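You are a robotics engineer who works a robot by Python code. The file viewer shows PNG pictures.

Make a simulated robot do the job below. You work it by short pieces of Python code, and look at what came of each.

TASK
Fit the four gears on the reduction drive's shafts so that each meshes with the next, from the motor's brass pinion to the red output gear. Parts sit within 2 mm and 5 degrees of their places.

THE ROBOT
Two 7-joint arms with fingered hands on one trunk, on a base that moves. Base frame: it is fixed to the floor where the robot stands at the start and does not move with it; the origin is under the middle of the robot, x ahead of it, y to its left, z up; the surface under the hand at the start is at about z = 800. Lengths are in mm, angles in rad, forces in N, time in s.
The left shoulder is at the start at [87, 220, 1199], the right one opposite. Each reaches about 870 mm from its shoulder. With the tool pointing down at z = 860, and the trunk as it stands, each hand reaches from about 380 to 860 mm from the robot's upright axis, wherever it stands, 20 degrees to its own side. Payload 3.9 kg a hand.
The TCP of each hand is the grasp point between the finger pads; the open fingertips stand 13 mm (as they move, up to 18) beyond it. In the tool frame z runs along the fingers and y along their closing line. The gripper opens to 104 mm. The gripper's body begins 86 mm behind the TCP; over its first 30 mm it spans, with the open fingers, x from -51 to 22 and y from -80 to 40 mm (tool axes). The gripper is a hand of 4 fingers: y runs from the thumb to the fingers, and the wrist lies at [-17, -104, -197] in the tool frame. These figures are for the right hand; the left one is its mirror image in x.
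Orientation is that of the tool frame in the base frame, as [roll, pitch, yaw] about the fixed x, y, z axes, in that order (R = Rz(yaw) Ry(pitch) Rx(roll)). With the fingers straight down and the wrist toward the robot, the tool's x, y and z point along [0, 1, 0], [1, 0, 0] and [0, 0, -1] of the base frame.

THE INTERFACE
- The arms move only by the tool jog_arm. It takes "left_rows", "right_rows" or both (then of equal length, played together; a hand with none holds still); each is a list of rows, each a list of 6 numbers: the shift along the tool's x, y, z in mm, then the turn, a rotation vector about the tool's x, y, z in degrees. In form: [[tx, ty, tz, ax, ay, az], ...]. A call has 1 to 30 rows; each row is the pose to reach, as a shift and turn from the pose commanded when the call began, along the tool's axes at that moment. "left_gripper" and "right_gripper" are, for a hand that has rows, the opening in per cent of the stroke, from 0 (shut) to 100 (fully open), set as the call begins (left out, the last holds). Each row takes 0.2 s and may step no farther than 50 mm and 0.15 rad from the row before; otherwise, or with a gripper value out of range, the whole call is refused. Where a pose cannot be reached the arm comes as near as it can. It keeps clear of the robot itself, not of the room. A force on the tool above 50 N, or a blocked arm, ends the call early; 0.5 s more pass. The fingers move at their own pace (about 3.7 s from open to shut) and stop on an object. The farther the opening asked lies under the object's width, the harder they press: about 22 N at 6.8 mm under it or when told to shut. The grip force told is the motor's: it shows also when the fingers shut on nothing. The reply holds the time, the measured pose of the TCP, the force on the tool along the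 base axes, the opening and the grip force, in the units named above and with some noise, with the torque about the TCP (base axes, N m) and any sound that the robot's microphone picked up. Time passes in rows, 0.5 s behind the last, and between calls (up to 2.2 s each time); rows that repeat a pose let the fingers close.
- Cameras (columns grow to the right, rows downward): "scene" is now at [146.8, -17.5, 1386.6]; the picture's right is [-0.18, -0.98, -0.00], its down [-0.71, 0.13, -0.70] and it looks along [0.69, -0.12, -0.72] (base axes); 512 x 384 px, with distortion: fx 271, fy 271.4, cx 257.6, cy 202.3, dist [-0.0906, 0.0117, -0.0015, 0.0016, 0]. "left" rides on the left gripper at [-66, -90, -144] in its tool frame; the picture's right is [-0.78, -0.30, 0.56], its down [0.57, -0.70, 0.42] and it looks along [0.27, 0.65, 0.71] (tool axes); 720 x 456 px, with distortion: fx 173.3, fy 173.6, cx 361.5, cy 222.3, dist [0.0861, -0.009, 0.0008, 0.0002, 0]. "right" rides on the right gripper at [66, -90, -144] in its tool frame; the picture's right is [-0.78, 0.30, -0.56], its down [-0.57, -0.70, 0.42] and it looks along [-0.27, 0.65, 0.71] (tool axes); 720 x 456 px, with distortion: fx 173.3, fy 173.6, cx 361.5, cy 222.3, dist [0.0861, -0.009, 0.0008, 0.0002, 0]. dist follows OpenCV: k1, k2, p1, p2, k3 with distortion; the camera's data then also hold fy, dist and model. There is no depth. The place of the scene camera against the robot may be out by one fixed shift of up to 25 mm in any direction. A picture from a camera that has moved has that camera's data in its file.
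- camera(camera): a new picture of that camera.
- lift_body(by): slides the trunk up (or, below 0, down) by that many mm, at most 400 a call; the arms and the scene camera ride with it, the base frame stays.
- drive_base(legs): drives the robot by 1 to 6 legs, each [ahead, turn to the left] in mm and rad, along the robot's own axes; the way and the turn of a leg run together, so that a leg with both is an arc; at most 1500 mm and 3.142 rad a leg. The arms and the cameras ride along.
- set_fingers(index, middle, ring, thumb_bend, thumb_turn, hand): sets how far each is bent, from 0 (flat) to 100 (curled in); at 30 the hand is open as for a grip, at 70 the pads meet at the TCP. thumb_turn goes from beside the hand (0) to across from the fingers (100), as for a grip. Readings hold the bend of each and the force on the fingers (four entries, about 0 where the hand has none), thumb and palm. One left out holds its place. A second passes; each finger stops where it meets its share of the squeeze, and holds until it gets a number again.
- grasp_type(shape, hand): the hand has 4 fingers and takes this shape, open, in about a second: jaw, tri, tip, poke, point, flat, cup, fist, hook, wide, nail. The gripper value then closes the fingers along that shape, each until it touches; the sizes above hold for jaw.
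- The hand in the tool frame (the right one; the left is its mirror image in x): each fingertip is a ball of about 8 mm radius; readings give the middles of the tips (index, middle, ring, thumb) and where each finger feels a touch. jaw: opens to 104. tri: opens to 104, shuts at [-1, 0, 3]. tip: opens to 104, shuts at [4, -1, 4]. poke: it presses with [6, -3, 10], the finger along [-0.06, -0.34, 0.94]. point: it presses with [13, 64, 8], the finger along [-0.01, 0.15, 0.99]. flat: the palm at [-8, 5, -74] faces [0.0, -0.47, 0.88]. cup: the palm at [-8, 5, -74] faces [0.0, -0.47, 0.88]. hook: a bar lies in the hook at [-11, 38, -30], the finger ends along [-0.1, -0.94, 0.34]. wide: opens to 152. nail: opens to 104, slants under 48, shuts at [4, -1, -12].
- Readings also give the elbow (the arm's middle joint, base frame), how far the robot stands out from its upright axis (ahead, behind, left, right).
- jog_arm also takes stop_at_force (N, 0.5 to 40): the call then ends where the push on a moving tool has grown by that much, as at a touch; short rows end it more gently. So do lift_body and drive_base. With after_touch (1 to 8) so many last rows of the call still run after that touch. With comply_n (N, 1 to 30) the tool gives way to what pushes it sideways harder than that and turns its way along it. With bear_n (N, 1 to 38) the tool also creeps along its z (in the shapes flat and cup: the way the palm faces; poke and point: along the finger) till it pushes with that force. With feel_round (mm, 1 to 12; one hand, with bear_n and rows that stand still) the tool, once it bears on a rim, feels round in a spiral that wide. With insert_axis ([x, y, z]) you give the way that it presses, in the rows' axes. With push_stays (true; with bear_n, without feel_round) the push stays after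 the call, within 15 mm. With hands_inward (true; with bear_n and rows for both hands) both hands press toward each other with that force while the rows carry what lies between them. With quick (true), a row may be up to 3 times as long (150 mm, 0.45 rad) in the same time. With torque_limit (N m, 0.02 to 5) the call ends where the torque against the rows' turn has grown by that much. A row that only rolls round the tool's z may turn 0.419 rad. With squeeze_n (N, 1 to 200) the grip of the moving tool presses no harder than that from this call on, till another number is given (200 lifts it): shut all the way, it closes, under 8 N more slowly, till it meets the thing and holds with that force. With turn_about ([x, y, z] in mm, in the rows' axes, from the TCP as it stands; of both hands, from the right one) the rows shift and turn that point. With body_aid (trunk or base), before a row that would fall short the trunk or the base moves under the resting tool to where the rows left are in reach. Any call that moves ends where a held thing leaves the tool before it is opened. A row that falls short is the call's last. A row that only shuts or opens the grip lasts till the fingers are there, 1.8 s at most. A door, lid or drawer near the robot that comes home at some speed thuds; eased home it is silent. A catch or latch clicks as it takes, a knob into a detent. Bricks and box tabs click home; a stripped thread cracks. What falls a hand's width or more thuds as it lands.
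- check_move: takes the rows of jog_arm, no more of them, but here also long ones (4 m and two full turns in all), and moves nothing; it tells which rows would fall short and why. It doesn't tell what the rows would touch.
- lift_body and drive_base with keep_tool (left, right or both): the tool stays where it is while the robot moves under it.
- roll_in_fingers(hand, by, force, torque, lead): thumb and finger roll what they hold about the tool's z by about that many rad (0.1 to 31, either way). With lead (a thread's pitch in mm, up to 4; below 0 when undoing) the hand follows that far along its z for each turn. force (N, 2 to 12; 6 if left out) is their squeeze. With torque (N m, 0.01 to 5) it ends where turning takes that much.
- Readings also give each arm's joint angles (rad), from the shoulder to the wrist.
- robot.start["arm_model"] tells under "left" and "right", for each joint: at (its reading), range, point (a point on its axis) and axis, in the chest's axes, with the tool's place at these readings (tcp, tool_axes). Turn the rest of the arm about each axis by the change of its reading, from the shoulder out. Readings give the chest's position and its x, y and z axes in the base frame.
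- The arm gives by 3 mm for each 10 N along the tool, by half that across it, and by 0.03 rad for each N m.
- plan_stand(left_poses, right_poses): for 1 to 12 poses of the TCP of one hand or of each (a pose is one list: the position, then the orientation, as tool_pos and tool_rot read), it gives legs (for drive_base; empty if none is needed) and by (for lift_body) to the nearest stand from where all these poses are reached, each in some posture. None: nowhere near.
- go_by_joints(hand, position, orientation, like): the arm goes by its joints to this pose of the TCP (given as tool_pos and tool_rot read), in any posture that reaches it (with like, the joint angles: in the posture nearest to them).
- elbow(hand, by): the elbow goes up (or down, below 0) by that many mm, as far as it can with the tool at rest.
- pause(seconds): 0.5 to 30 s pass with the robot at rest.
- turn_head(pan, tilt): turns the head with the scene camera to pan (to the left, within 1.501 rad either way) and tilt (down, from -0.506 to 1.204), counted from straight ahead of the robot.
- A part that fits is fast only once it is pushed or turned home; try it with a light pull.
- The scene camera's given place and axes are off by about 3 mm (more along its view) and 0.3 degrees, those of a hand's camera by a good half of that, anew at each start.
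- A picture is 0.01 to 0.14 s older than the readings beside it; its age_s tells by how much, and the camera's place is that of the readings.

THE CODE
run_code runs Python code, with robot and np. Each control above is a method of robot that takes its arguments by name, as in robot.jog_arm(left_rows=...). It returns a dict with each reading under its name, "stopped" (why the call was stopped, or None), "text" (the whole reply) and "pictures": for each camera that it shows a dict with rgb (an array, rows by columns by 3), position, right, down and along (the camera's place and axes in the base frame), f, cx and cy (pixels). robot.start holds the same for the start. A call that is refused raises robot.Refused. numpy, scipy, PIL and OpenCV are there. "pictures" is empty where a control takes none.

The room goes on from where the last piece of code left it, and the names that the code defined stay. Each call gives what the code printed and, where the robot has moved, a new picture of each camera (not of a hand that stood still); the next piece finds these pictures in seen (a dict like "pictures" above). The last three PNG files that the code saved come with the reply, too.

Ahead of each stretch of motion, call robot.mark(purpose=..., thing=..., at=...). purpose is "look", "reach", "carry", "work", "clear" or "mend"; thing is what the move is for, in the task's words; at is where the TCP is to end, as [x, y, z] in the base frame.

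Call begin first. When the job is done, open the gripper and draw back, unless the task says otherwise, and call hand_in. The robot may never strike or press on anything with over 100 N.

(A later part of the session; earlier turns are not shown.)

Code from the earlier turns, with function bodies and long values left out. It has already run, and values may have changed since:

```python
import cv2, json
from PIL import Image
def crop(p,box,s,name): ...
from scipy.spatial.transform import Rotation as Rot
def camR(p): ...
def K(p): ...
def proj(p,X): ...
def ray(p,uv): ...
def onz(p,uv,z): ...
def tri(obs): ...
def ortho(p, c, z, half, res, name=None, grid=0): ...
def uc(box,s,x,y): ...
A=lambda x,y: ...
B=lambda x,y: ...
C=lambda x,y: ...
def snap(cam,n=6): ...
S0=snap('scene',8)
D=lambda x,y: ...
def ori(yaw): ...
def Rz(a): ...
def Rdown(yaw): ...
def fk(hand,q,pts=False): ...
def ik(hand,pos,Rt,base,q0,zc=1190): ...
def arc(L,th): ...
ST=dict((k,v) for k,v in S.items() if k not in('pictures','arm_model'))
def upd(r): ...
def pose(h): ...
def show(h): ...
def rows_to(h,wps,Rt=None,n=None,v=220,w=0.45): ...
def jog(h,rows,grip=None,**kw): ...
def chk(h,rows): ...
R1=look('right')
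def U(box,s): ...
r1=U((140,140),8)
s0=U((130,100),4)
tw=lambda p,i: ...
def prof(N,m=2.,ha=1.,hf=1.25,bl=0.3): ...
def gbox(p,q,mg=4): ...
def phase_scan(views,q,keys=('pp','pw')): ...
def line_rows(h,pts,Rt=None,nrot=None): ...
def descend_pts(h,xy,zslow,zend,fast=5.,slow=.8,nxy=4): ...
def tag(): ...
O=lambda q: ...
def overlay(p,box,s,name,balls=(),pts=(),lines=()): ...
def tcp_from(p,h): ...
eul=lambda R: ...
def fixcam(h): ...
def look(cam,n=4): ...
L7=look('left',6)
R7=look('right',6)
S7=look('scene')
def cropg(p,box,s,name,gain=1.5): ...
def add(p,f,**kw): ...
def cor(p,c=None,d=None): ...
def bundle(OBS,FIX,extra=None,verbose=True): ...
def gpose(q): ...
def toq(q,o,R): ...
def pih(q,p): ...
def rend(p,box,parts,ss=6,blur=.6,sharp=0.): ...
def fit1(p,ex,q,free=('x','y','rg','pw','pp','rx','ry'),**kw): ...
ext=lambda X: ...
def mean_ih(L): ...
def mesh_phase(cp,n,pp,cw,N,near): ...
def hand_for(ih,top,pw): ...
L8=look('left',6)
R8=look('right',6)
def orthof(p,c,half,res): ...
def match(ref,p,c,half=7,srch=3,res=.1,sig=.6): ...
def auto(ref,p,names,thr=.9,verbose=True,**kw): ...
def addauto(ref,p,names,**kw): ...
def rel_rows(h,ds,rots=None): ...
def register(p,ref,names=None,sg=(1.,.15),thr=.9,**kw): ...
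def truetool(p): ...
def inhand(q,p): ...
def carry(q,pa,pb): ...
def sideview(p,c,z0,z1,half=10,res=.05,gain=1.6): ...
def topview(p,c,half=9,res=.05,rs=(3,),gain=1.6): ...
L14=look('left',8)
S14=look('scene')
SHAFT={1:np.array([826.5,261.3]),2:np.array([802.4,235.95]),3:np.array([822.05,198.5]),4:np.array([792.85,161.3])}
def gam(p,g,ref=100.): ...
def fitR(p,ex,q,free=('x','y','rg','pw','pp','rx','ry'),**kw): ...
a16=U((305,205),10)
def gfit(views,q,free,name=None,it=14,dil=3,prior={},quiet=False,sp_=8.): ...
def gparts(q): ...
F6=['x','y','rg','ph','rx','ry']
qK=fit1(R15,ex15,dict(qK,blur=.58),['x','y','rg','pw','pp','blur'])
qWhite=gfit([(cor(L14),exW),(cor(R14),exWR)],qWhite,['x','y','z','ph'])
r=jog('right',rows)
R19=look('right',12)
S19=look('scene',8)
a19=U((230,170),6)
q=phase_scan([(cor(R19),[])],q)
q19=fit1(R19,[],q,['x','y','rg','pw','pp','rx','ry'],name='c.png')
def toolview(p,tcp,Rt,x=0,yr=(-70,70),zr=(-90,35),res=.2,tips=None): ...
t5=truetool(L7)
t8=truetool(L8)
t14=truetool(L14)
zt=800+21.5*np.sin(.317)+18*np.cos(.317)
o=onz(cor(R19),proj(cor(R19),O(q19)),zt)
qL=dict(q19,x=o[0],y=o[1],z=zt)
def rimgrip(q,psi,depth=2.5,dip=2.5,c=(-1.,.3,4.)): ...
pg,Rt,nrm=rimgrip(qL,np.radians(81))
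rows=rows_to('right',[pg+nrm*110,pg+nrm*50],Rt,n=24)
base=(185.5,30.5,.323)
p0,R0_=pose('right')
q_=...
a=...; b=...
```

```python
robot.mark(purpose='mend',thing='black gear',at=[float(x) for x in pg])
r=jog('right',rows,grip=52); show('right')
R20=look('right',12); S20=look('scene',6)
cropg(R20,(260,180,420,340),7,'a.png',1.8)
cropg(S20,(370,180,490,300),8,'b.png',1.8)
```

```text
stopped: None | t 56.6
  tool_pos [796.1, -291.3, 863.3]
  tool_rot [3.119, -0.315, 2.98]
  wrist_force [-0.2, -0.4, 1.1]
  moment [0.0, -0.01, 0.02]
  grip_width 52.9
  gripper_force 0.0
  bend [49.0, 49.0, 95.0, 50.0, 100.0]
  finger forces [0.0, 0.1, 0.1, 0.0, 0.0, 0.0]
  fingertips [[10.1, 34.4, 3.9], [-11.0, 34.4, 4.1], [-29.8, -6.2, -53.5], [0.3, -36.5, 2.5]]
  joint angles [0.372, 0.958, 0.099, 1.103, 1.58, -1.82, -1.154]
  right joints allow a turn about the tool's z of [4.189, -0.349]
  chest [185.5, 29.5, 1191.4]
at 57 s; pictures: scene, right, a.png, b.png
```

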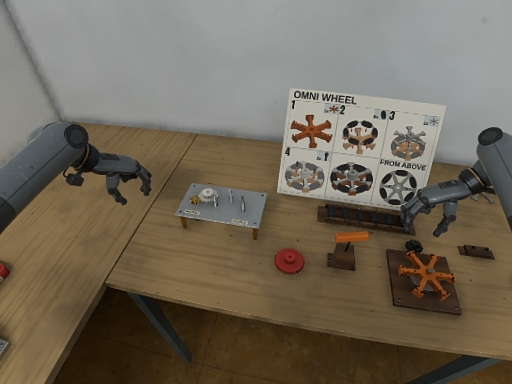

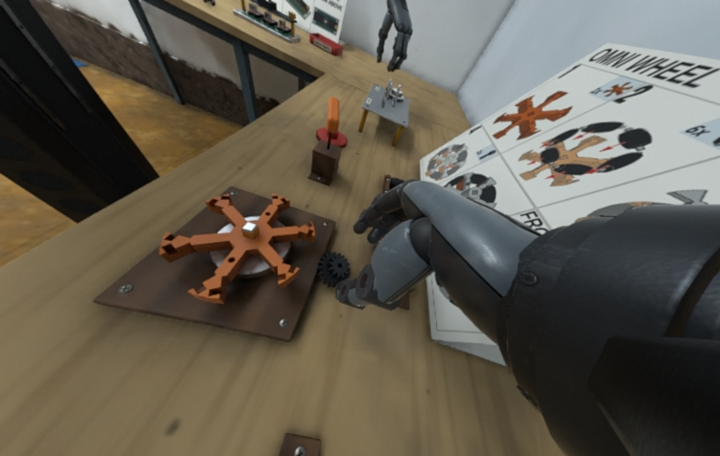

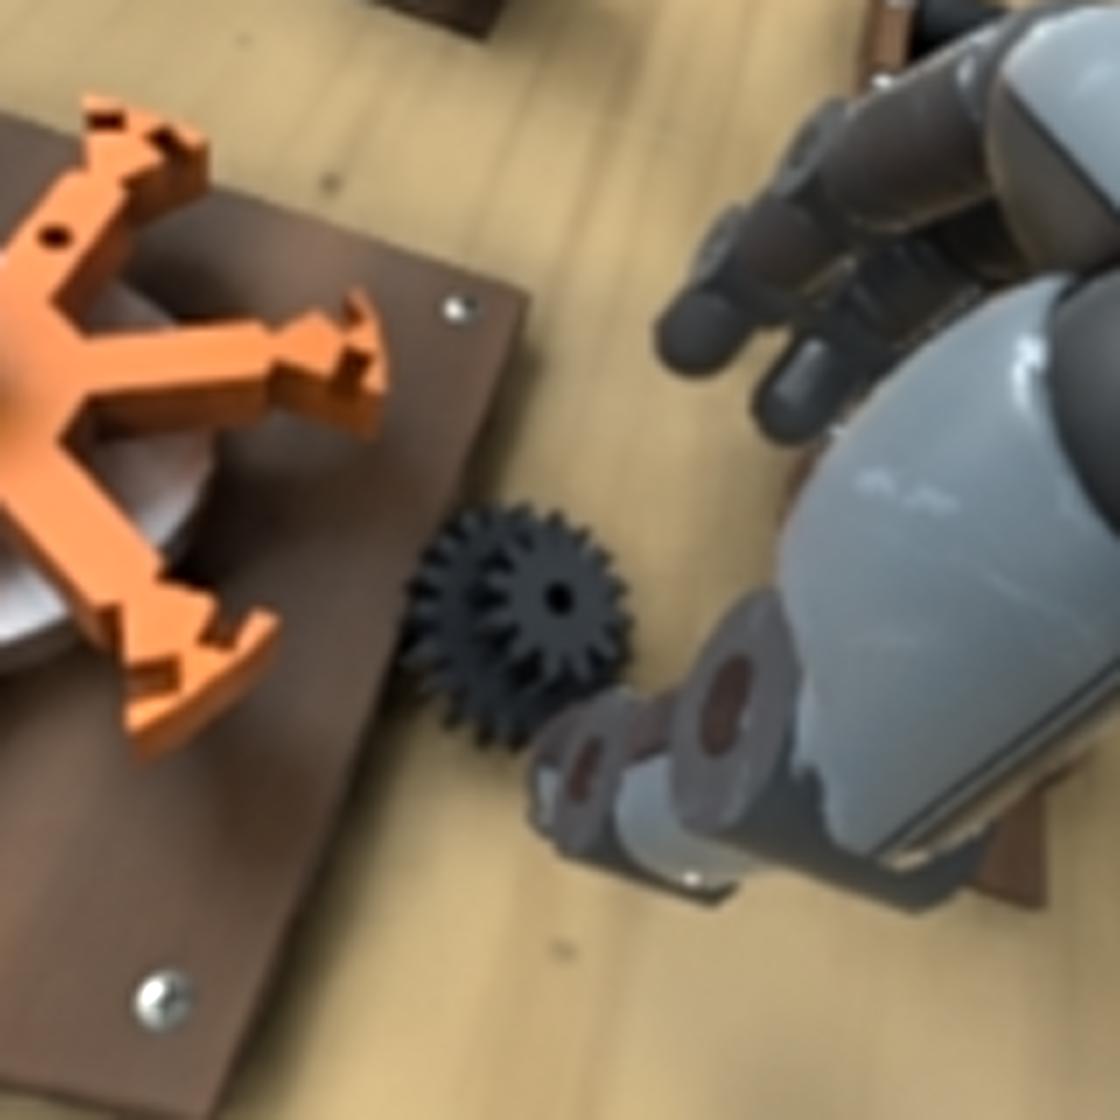

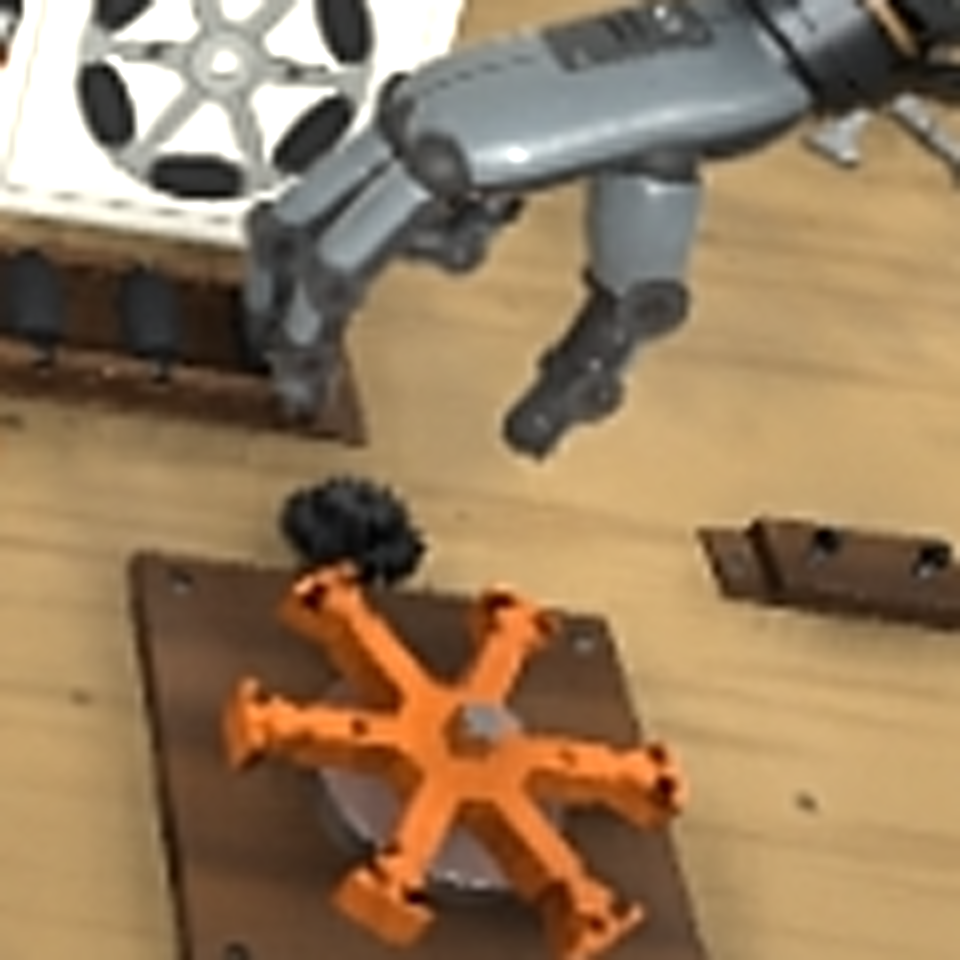

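```python
a20=U((260,180),7)
ex20=[[a20(*a) for a in [(515,770),(525,730),(560,700),(610,680),(660,680),(660,850)]],[a20(*a) for a in [(480,470),(445,515),(410,570),(398,630),(370,690),(330,500)]]]
q20=fit1(R20,ex20,qL,['x','y']); q20=fit1(R20,ex20,q20,name='a.png'); pih(q20,R20)
qj=gfit([(cor(R20),ex20),(cor(R19),[])],q20,['x','y','z','pw','pp','rx','ry']); pih(qj,R20)
print('screws',tri([(cor(R19),a19(425,592)),(cor(R20),a20(460,308))]),tri([(cor(R19),a19(786,657)),(cor(R20),a20(165,1000))]))
print('spot',tri([(cor(R19),a19(255,739)),(cor(R20),a20(331,182))]))
print('edge',[onz(cor(R20),a20(*a),812) for a in [(528,293),(208,1115)]])
for q in (q20,qj):
    o,R=gpose(q); P=o+np.c_[prof(20,ha=.96),np.full(120,-18)]@R.T; print('lowest',P[P[:,2].argmin()],'highest',P[P[:,2].argmax()])
pg,Rt,nrm=rimgrip(qj,np.radians(81)); print(pg,eul(Rt))
for t in ST['right_fingertips']+[[9.5,26.5,4.3],[-11.5,26.5,4.5],[-.5,-28,2.7]]: print(pg+Rt@np.array(t))
```

```text
R rms 1.59 z=823.81 pw=0.001 x=784.448(0.045) y=-286.422(0.045)
R rms 1.45 z=822.56 pw=0.000 x=784.505(0.052) y=-285.679(0.054) rg=0.000(0.648) pw=0.000(0.002) pp=0.105(0.005) rx=0.009(0.005) ry=0.316(0.005)
   in tool [-0.881  2.72  42.635] tilt/turn deg [ 2.961 -2.652 81.084]
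RR rms 1.49 z=824.78 pw=-0.002 x=784.276(0.049) y=-286.805(0.052) z=824.785(0.071) pw=-0.002(0.002) pp=0.104(0.005) rx=0.012(0.004) ry=0.319(0.004)
   in tool [-0.149  1.619 40.507] tilt/turn deg [ 3.002 -2.405 81.185]
screws (array([ 751.462, -224.92 ,  813.916]), [array([0.015, 0.157]), array([ 0.187, -0.011])]) (array([ 745.615, -350.978,  813.892]), [array([-0.093, -0.266]), array([-0.663,  0.159])])
spot (array([ 713.601, -191.712,  801.344]), [array([-0.028, -0.259]), array([-0.257, -0.001])])
edge [array([ 763.592, -214.512,  812.   ]), array([ 756.546, -361.616,  812.   ])]
lowest [ 799.737 -286.061  798.636] highest [ 758.084 -284.972  812.266]
lowest [ 799.432 -287.175  800.813] highest [ 757.825 -286.017  814.577]
[ 780.595 -287.02   817.028] [ 3.138 -0.317  2.978]
[ 775.568 -251.311  816.602]
[ 795.288 -254.562  809.836]
[ 823.935 -300.669  858.55 ]
[ 773.563 -322.843  814.606]
[ 774.713 -259.175  816.005]
[ 794.339 -262.41   809.269]
[ 775.645 -314.571  814.199]
at 57 s; pictures: a.png
```

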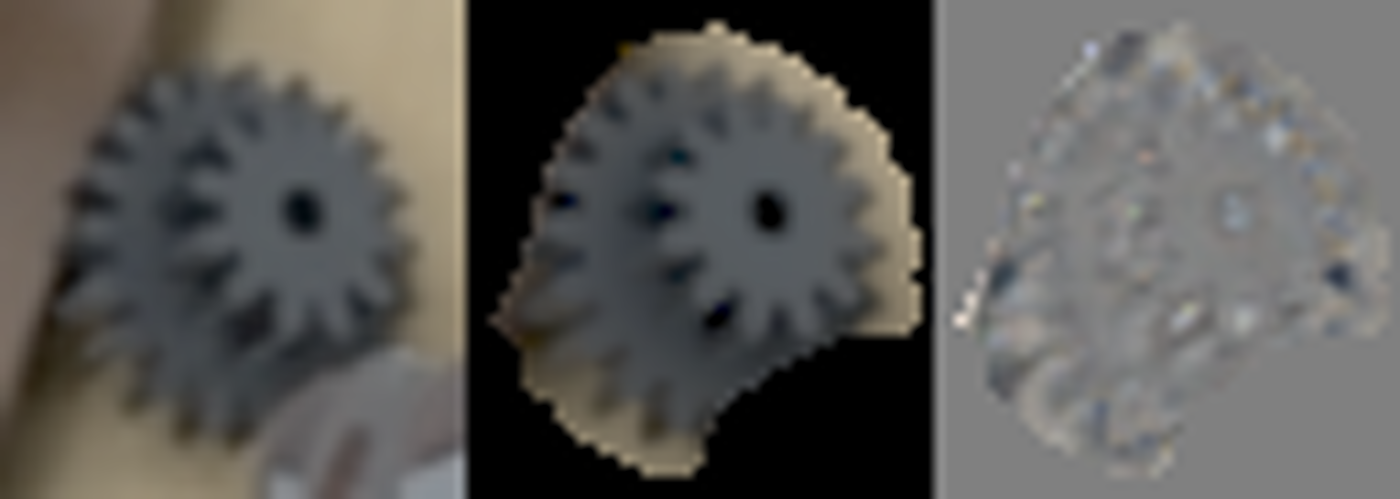

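```python
qL=dict(qj,x=784.35,y=-286.4,z=824.0)
pg,Rt,nrm=rimgrip(qL,np.radians(81),depth=2.6,dip=2.8,c=(-1.2,.3,4.))
p0,_=pose('right'); off=p0-(pg+nrm*((p0-pg)@nrm))
hs=[46,41,36,31,26,21,16,11.5,8,5.5,4,3,2.2,1.4,.7,0]
pts=[pg+nrm*h+off*max(0,1-(i+1)/4) for i,h in enumerate(hs)]
r=jog('right',line_rows('right',pts,Rt,4),stop_at_force=2.2); show('right')
R21=look('right',12); S21=look('scene',6)
cropg(R21,(305,205,405,305),10,'a.png',2.2)
cropg(S21,(370,180,490,300),8,'b.png',1.8)
ex21=[[a20(*a) for a in [(515,770),(525,730),(560,700),(610,680),(660,685),(700,625),(765,580),(775,520),(850,500),(850,850)]],[a20(*a) for a in [(745,400),(770,450),(810,450),(850,350)]]]
q21=fit1(R21,ex21,qL,['x','y']); q21=fit1(R21,ex21,q21,['x','y','rg','ph'],name='c.png'); pih(q21,R21)
```

```text
stopped: stopped in row 16 (right hand): the force on the tool changed by as much as was asked; the commanded pose now lies on the row's line, as far along as the tool got | t 60.7
  tool_pos [781.2, -285.0, 816.0]
  tool_rot [3.129, -0.32, 2.984]
  wrist_force [-0.9, 0.2, 1.4]
  moment [0.04, -0.01, -0.04]
  grip_width 52.9
  gripper_force 0.0
  bend [49.0, 49.0, 95.0, 50.0, 100.0]
  finger forces [0.1, 0.9, 0.0, 0.1, 0.0, 0.0]
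  fingertips [[10.1, 34.4, 3.9], [-11.0, 34.4, 4.1], [-29.8, -6.2, -53.5], [0.3, -36.5, 2.5]]
  joint angles [0.321, 0.909, 0.075, 1.1, 1.545, -1.761, -1.206]
  right_touch [None, [-16.0, 33.8, 12.8], None, None]
  right joints allow a turn about the tool's z of [4.189, -0.524]
  stopped in row 16 (right hand) the force on the tool changed by as much as was asked; the commanded pose now lies on the row's line, as far along as the tool got
  chest [185.6, 29.8, 1191.3]
R rms 1.45 z=824.00 pw=-0.002 x=783.475(0.052) y=-285.852(0.052)
R rms 1.45 z=821.41 pw=0.002 x=783.927(0.055) y=-284.270(0.068) rg=0.000(0.795) ph=0.000(0.004)
   in tool [-0.747  1.224 -5.931] tilt/turn deg [ 2.272 -2.178 81.184]
at 61 s; pictures: scene, right, a.png, b.png, c.png
```

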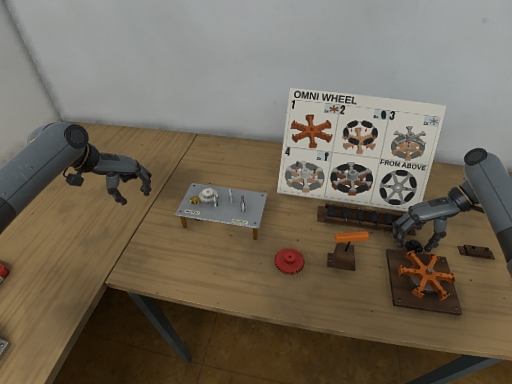

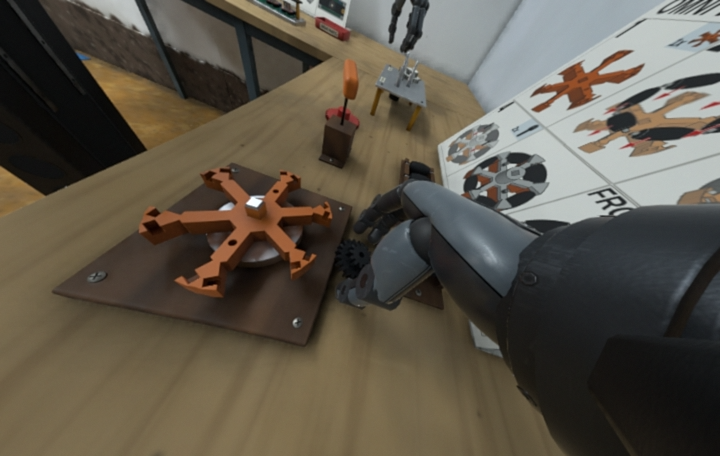

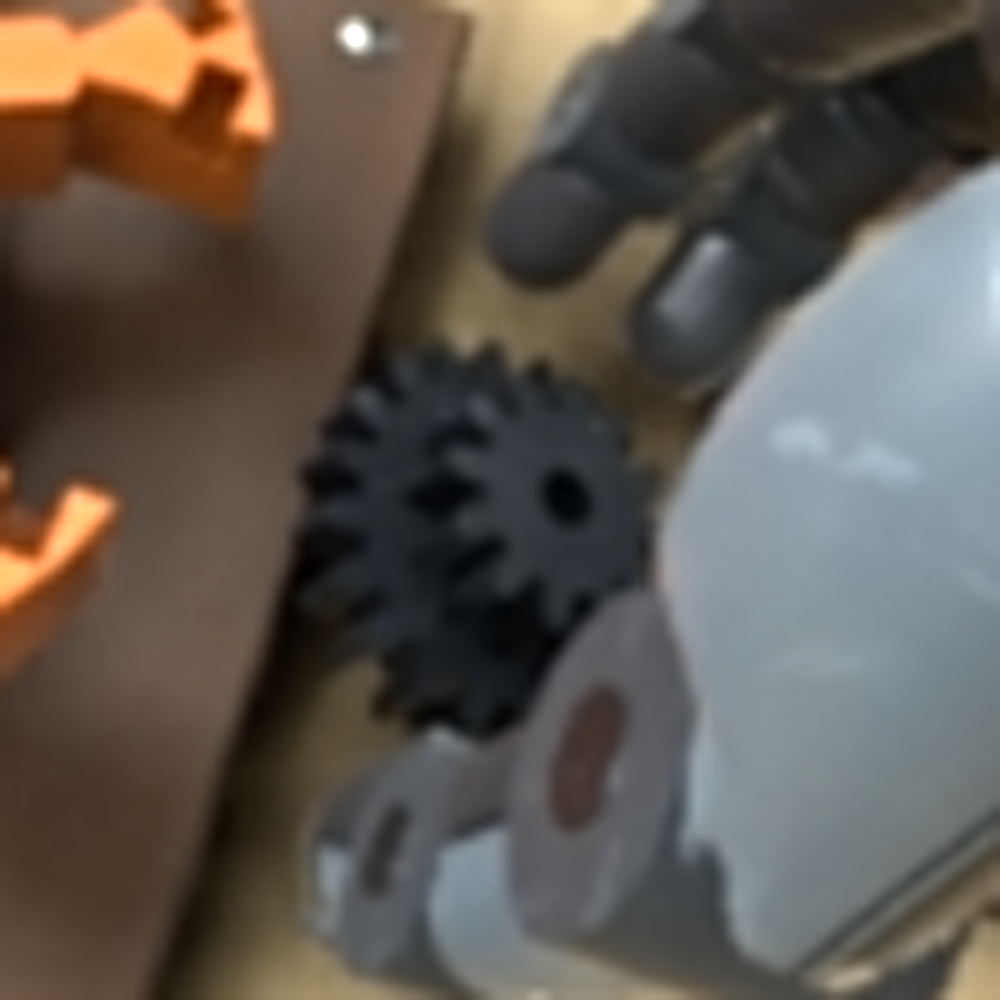

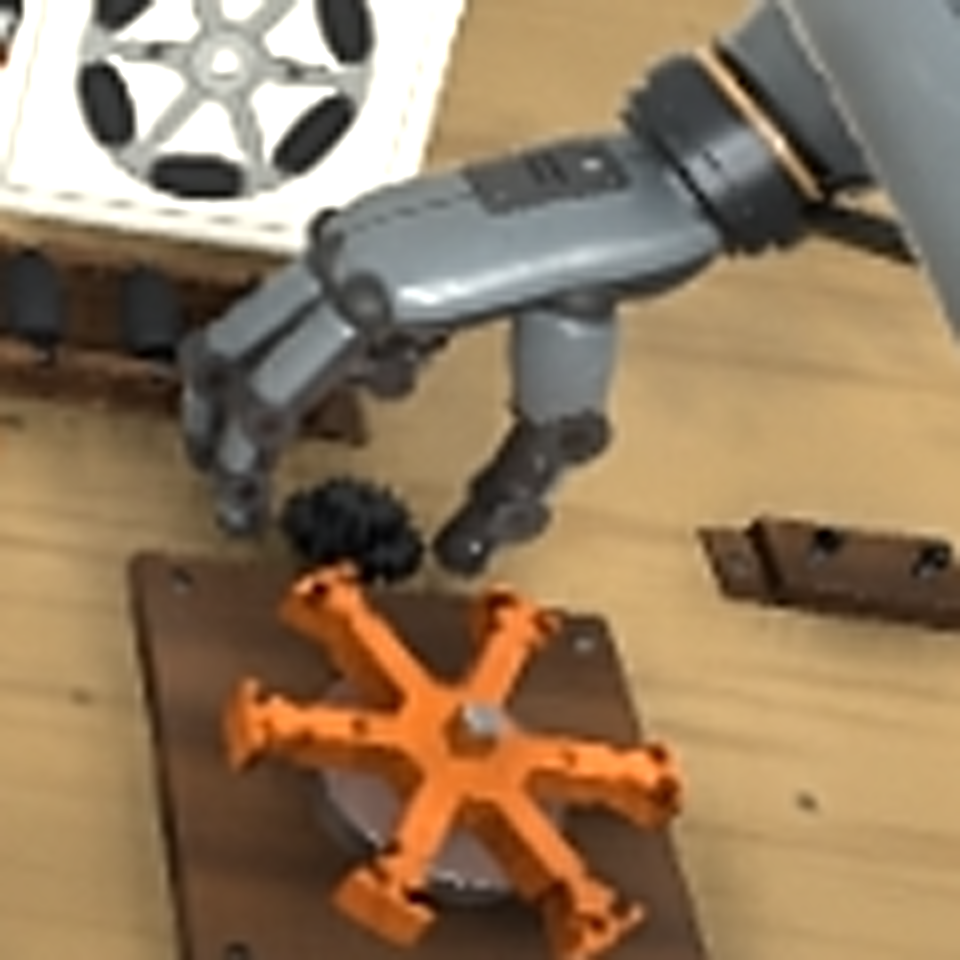

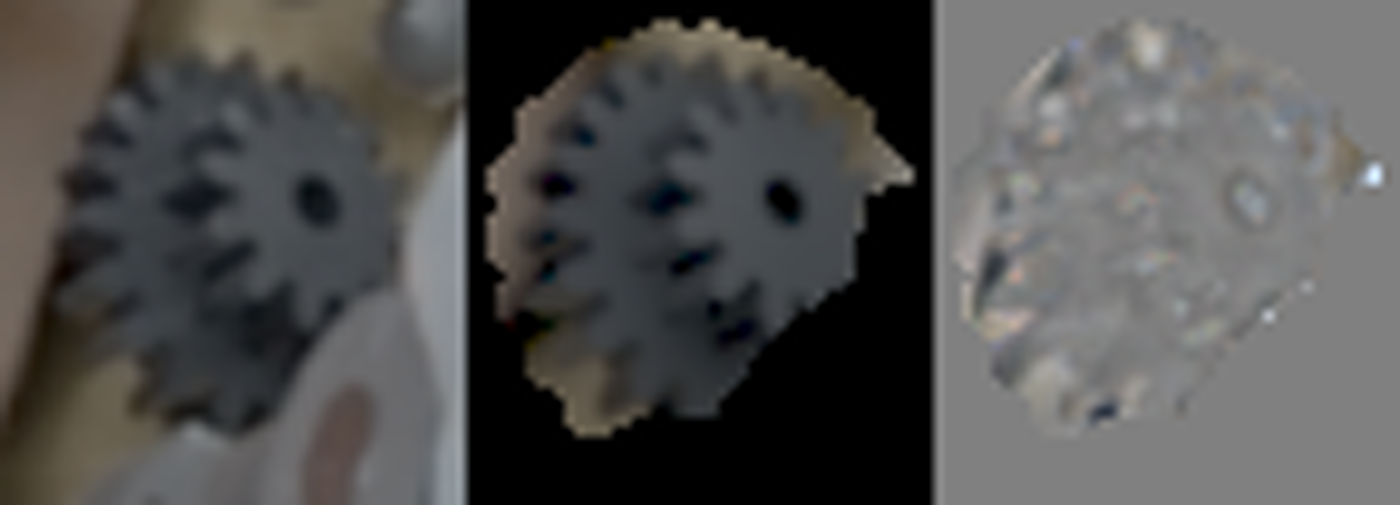

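```python
p0,R0_=pose('right'); tips=np.array([[9.5,26.5,4.2],[-11.5,26.5,4.5],[-.5,-28,2.8]])
ctr=p0+R0_@np.array([-1.,.3,4.])
Ry=Rot.from_rotvec(nrm*np.radians(3)).as_matrix(); R1_=Ry@R0_; p1=ctr+Ry@(p0-ctr)
R2_=R1_@Rot.from_rotvec(np.radians([-.6,-4,0])).as_matrix(); p2=p1+R1_@tips[1]-R2_@tips[1]+[-.3,-.4,-.05]
for pp_,RR in((p0,R0_),(p2,R2_)):
    W=pp_+tips@RR.T; print(W,'depth',(O(qL)-10*nrm-W)@nrm)
rows=line_rows('right',[p0+(p2-p0)*.6]+[p2]*6,R2_,2)
r=jog('right',rows,grip=0,squeeze_n=7); show('right')
R22=look('right',12); S22=look('scene',6)
cropg(R22,(305,205,405,305),10,'a.png',2.2)
cropg(S22,(370,180,490,300),8,'b.png',1.8)
```

```text
[[ 775.26  -257.172  815.319]
 [ 794.854 -260.282  808.428]
 [ 776.301 -312.535  812.85 ]] depth [1.434 1.792 2.808]
[[ 773.176 -257.856  814.313]
 [ 793.329 -259.968  808.792]
 [ 776.908 -313.064  811.087]] depth [3.034 1.929 4.285]
stopped: None | t 62.5
  tool_pos [780.4, -285.2, 815.1]
  tool_rot [3.108, -0.249, 3.03]
  wrist_force [-0.1, 0.7, 0.6]
  moment [0.02, 0.0, 0.02]
  grip_width 38.8
  gripper_force 5.1
  bend [57.0, 57.0, 100.0, 54.0, 100.0]
  finger forces [2.1, 2.0, 0.0, 0.0, 4.3, 0.1]
  fingertips [[8.9, 25.7, 3.9], [-10.6, 26.5, 3.6], [-29.8, -7.4, -61.8], [0.3, -28.4, 2.2]]
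  joint angles [0.267, 0.909, 0.106, 1.166, 1.552, -1.735, -1.26]
  left_mean force [-0.06, 0.08, -0.01]
  right_mean force [0.37, 0.05, 0.42]
  right_touch [[9.0, 20.5, 3.5], [-10.2, 19.2, 4.2], None, [-1.1, -21.4, 2.9]]
  right joints allow a turn about the tool's z of [2.793, -0.698]
  chest [185.8, 29.7, 1191.3]
at 63 s; pictures: scene, right, a.png, b.png
```

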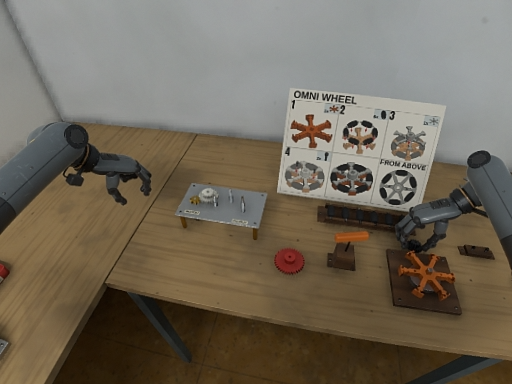

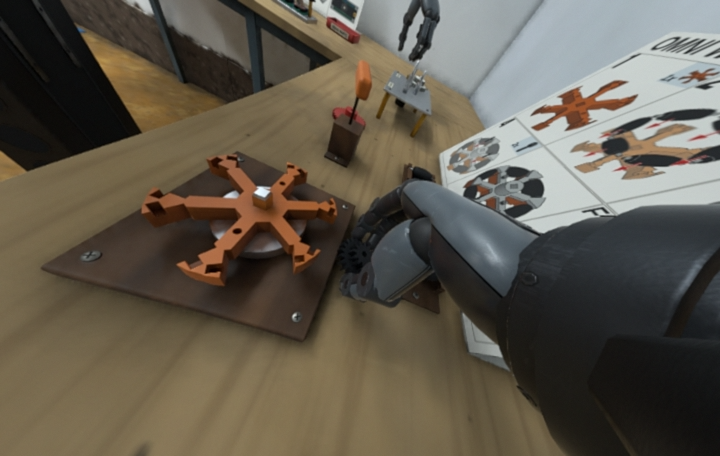

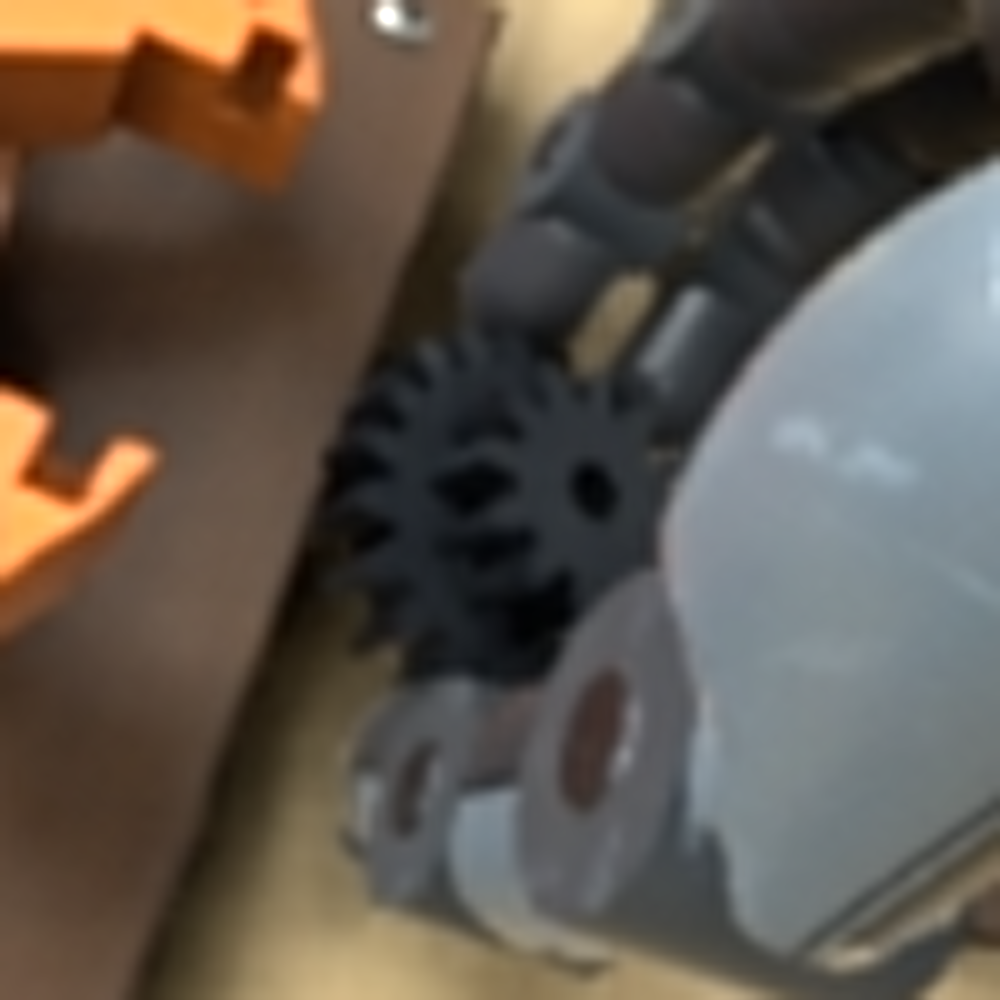

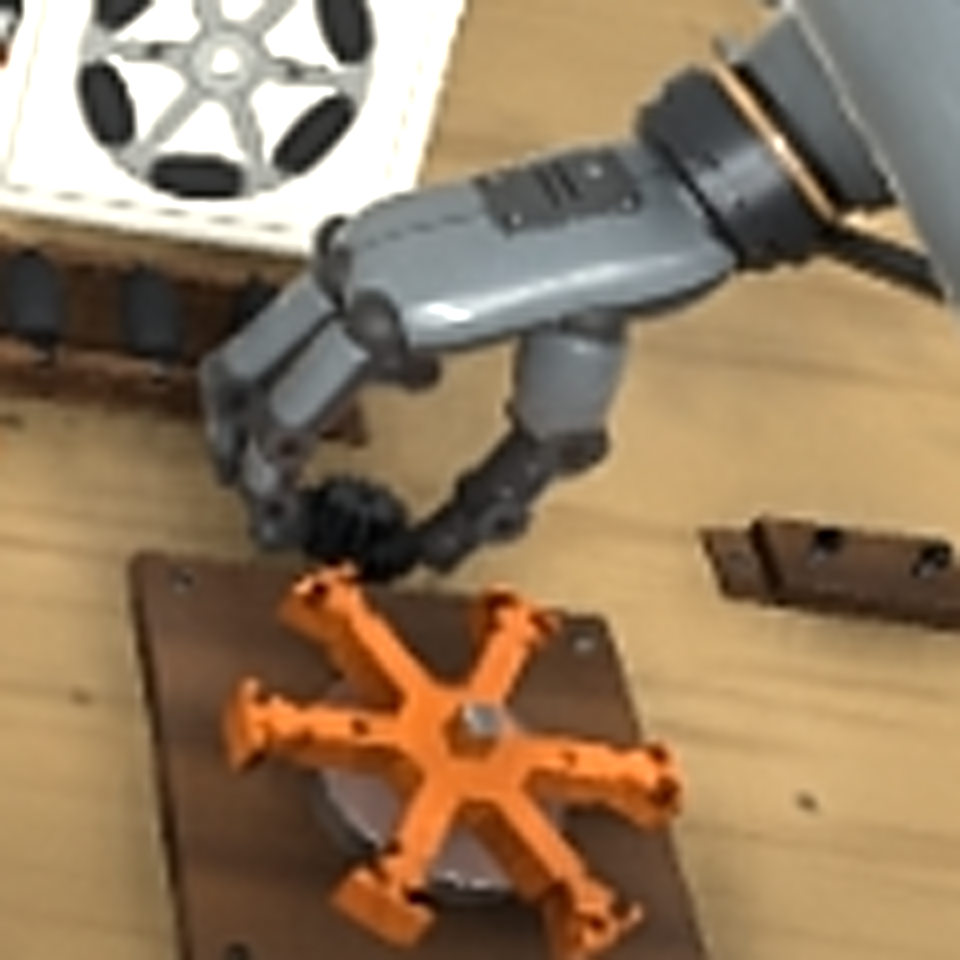

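```python
ex22=[[a16(*a) for a in [(340,760),(355,715),(400,675),(450,668),(535,672),(590,595),(650,555),(650,440),(610,380),(560,350),(480,335),(450,290),(480,200),(800,200),(800,900),(340,900)]]]
q22=fit1(R22,ex22,qL,['x','y']); q22=fit1(R22,ex22,q22,F6); pih(q22,R22)
robot.mark(purpose='carry',thing='black gear',at=[802.4,237,884])
p0,R0_=pose('right')
rows=rows_to('right',[p0+[3,0,30],p0+[3,5,75]],Rot.from_rotvec([0,-.08,-.12]).as_matrix()@R0_,n=8)
for i,rw in enumerate(rows): rw[3:]=[x*min(1,(i/7))**1.5 for x in rw[3:]]
r=jog('right',rows); show('right')
R23=look('right',12)
cropg(R23,(305,205,405,305),10,'a.png',2.2)
q23=fit1(R23,ex22,carry(q22,R22,R23),F6,name='b.png'); pih(q23,R23)
```

```text
R rms 1.18 z=824.00 pw=-0.002 x=784.670(0.065) y=-285.378(0.070)
R rms 1.00 z=822.34 pw=0.045 x=784.858(0.067) y=-283.599(0.080) rg=0.000(0.810) ph=0.000(0.007) rx=0.013(0.010) ry=0.313(0.011)
   in tool [-2.337  2.357 -7.987] tilt/turn deg [ 5.176  0.792 81.17 ]
stopped: None | t 64.4
  tool_pos [781.5, -280.7, 892.8]
  tool_rot [3.093, -0.176, 2.92]
  wrist_force [0.1, -0.1, 0.0]
  moment [0.01, 0.01, 0.01]
  grip_width 37.1
  gripper_force 4.6
  bend [56.0, 57.0, 100.0, 55.0, 100.0]
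  finger forces [2.2, 1.9, 0.0, 0.0, 4.2, 0.0]
  fingertips [[8.9, 25.7, 3.9], [-10.8, 24.2, 4.2], [-29.2, -3.8, -63.0], [1.3, -28.4, 2.4]]
  joint angles [0.131, 0.962, 0.281, 1.463, 1.609, -1.71, -1.026]
  right_touch [[9.0, 20.2, 2.7], [-9.6, 19.1, 4.3], None, [0.1, -22.1, 2.6]]
  right joints allow a turn about the tool's z of [3.665, -2.094]
  chest [185.4, 29.6, 1191.3]
R rms 1.51 z=900.74 pw=-0.078 x=784.783(0.059) y=-280.337(0.063) rg=0.000(0.431) ph=0.000(0.003) rx=0.082(0.007) ry=0.243(0.008)
   in tool [-1.684  1.481 -8.3  ] tilt/turn deg [ 4.286  2.827 81.704]
at 64 s; pictures: scene, right, a.png, b.png
```

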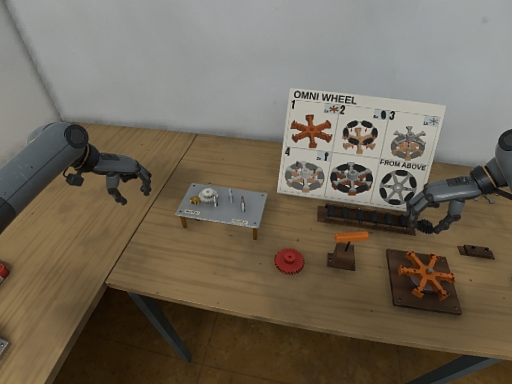

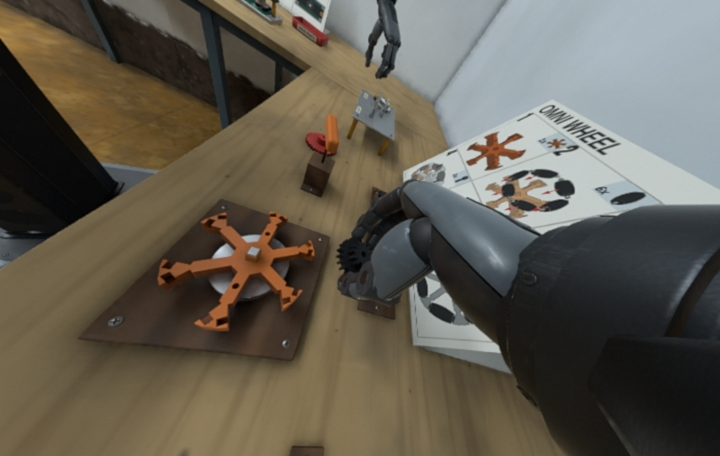

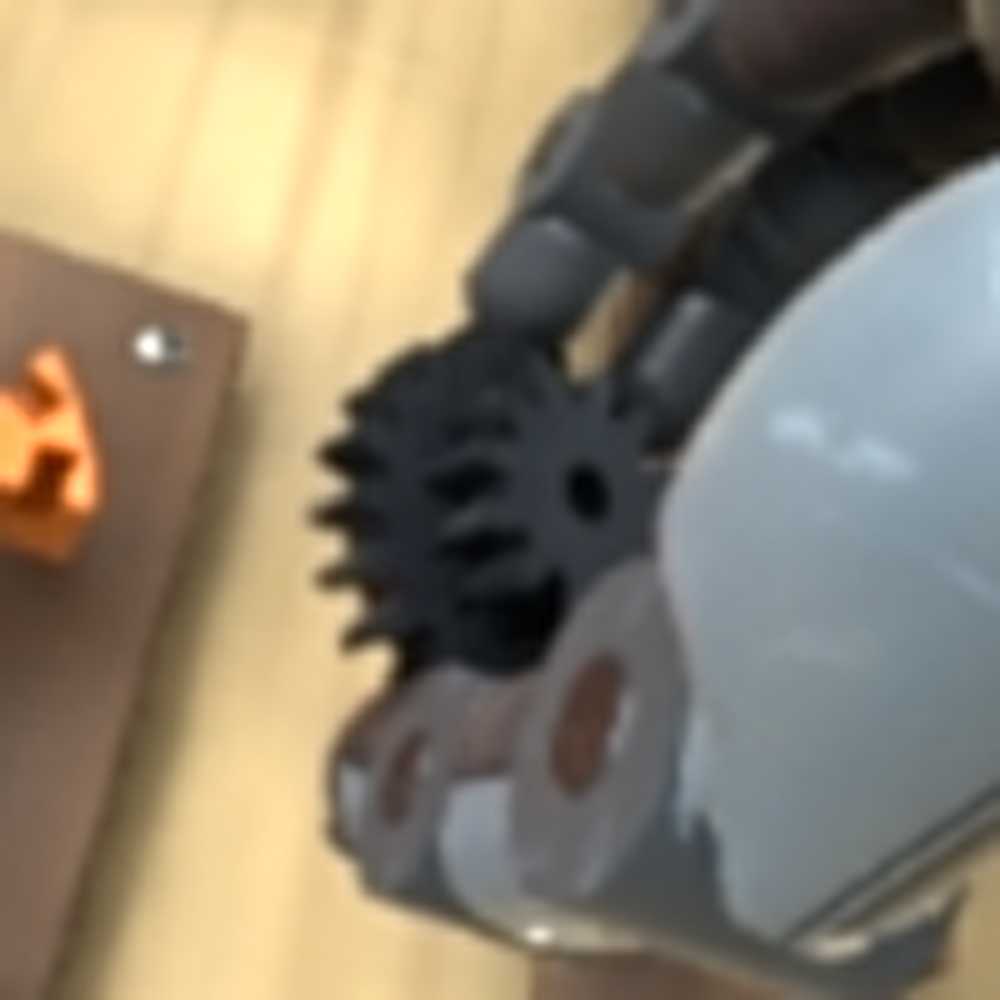

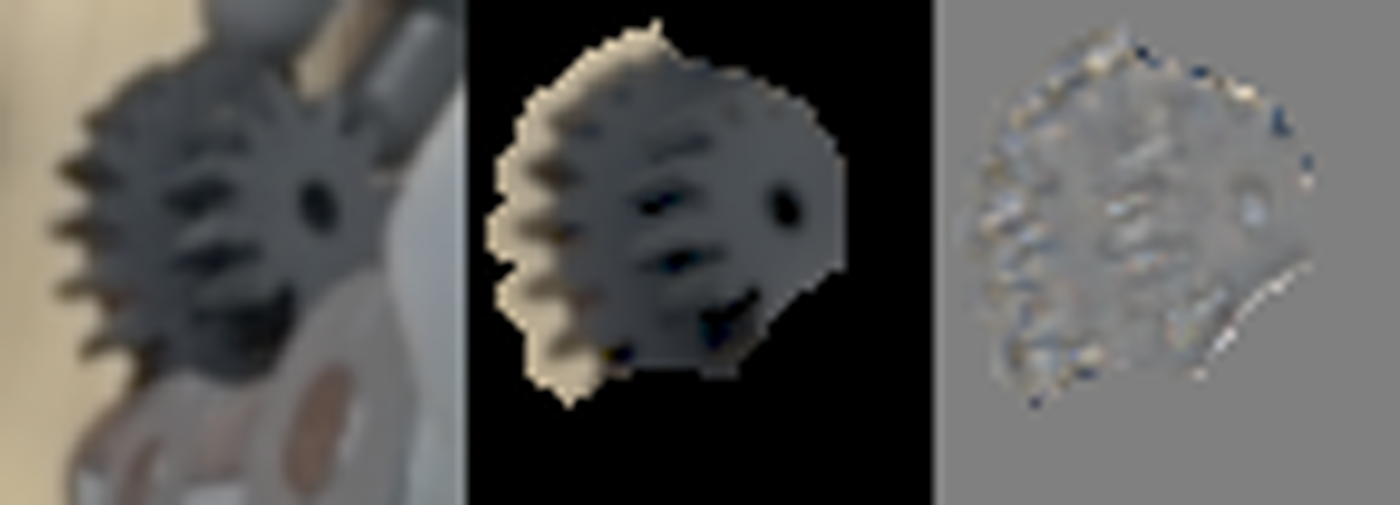

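```python
def pih(q,p):
    o,R=inhand(q,p); print('   in tool',o,'axis',R[:,2].round(3),'turn %.2f'%np.degrees(np.arctan2(R[1,0],R[0,0])),'tip depth under top',((o-p['tips'][[0,1,3]])@R[:,2]).round(1))
pih(q22,R22); pih(q23,R23)
ih=inhand(q23,R23)
for near in (-1.66,-1.66+.314):
    pw2=mesh_phase(SHAFT[1],15,qWhite['pp'],SHAFT[2],20,near)
    pt,Rt=hand_for(ih,[*SHAFT[2],892.7],pw2); print(pw2,pt,eul(Rt),np.degrees(eul(Rt)[2]-np.pi/2))
    W=pt+R23['tips'][[0,1,3]]@Rt.T; print(W,np.linalg.norm(W[:,:2]-SHAFT[1],axis=1),np.linalg.norm(W[:,:2]-SHAFT[3],axis=1))
pw2=mesh_phase(SHAFT[1],15,qWhite['pp'],SHAFT[2],20,-1.66)
pt,Rt=hand_for(ih,[*SHAFT[2],896.8+6+18],pw2)
rows=rows_to('right',[[785,-235,975],[795,-60,985],[pt[0],pt[1]+4,975],pt],Rt,n=26)
print(rows_to.path.round()[::2],np.linalg.norm(np.diff(rows_to.path,axis=0),axis=1).max())
chk('right',rows)
print('T-handle',tri([(cor(R1),r1(885,250)),(cor(S0),s0(472,288))]))
```

```text
in tool [-2.337  2.357 -7.987] axis [-0.064  0.055 -0.996] turn 171.31 tip depth under top [11.3  9.7 12. ]
   in tool [-1.684  1.481 -8.3  ] axis [-0.079  0.022 -0.997] turn 171.78 tip depth under top [12.5 11.2 11.6]
-1.682116261051823 [801.405 237.266 884.262] [3.119 0.079 1.315] -14.67571394212341
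[[828.526 239.063 880.244]
 [822.1   220.418 881.468]
 [774.258 245.467 881.136]] [22.33  41.118 54.588] [41.076 21.918 67.007]
-1.3679569956928437 [801.048 236.894 884.262] [3.119 0.079 1.629] 3.324286057876628
[[826.286 246.984 880.244]
 [825.936 227.265 881.468]
 [772.695 236.305 881.136]] [14.318 34.039 59.328] [48.668 29.027 62.17 ]
[[ 782. -280.  895.]
 [ 782. -271.  910.]
 [ 784. -254.  938.]
 [ 786. -216.  967.]
 [ 789. -158.  979.]
 [ 793.  -91.  982.]
 [ 795.  -19.  982.]
 [ 797.   52.  981.]
 [ 799.  120.  979.]
 [ 800.  179.  973.]
 [ 801.  225.  960.]
 [ 801.  238.  932.]
 [ 801.  237.  915.]] 36.10085853927446
every row is in reach
right fingertips at the last pose, as now bent (base frame): [[833.0, 238.0, 907.0], [827.0, 219.0, 909.0], [793.0, 214.0, 976.0], [779.0, 244.0, 907.0]]
T-handle (array([713.58 , -94.606, 909.432]), [array([0.011, 0.257]), array([-0.139, -0.177])])
at 64 s; pictures: scene
```

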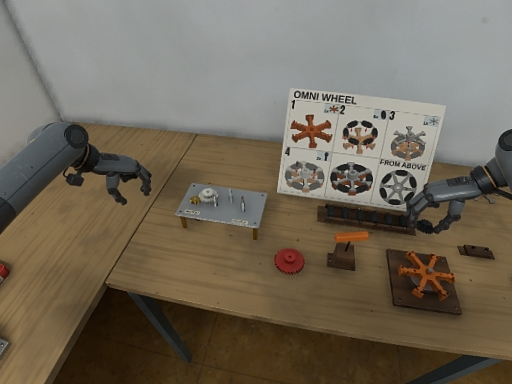

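```python
r=jog('right',rows); show('right')
R24=look('right',12); L24=look('left',10)
cropg(R24,(230,170,430,370),6,'a.png',1.8)
cropg(L24,(350,40,470,180),8,'b.png',1.8)
```

```text
stopped: None | t 70.1
  tool_pos [805.3, 235.5, 911.8]
  tool_rot [3.117, 0.074, 1.311]
  wrist_force [-0.4, 0.8, 0.1]
  moment [-0.01, 0.0, -0.03]
  grip_width 37.1
  gripper_force 5.3
  bend [56.0, 57.0, 100.0, 56.0, 100.0]
  finger forces [2.3, 2.2, 0.0, 0.0, 4.7, 0.0]
  fingertips [[8.9, 25.7, 3.9], [-10.8, 24.2, 4.2], [-29.2, -3.8, -63.0], [0.4, -28.5, 3.4]]
  joint angles [1.037, 0.213, -1.002, 1.272, 0.311, -1.752, 1.569]
  right_touch [[8.8, 19.8, 3.2], [-8.5, 19.8, 4.2], None, [0.9, -22.6, 4.0]]
  right joints allow a turn about the tool's z of [0.698, -2.443]
  chest [186.0, 30.9, 1192.1]
at 70 s; pictures: scene, right, a.png, b.png
```

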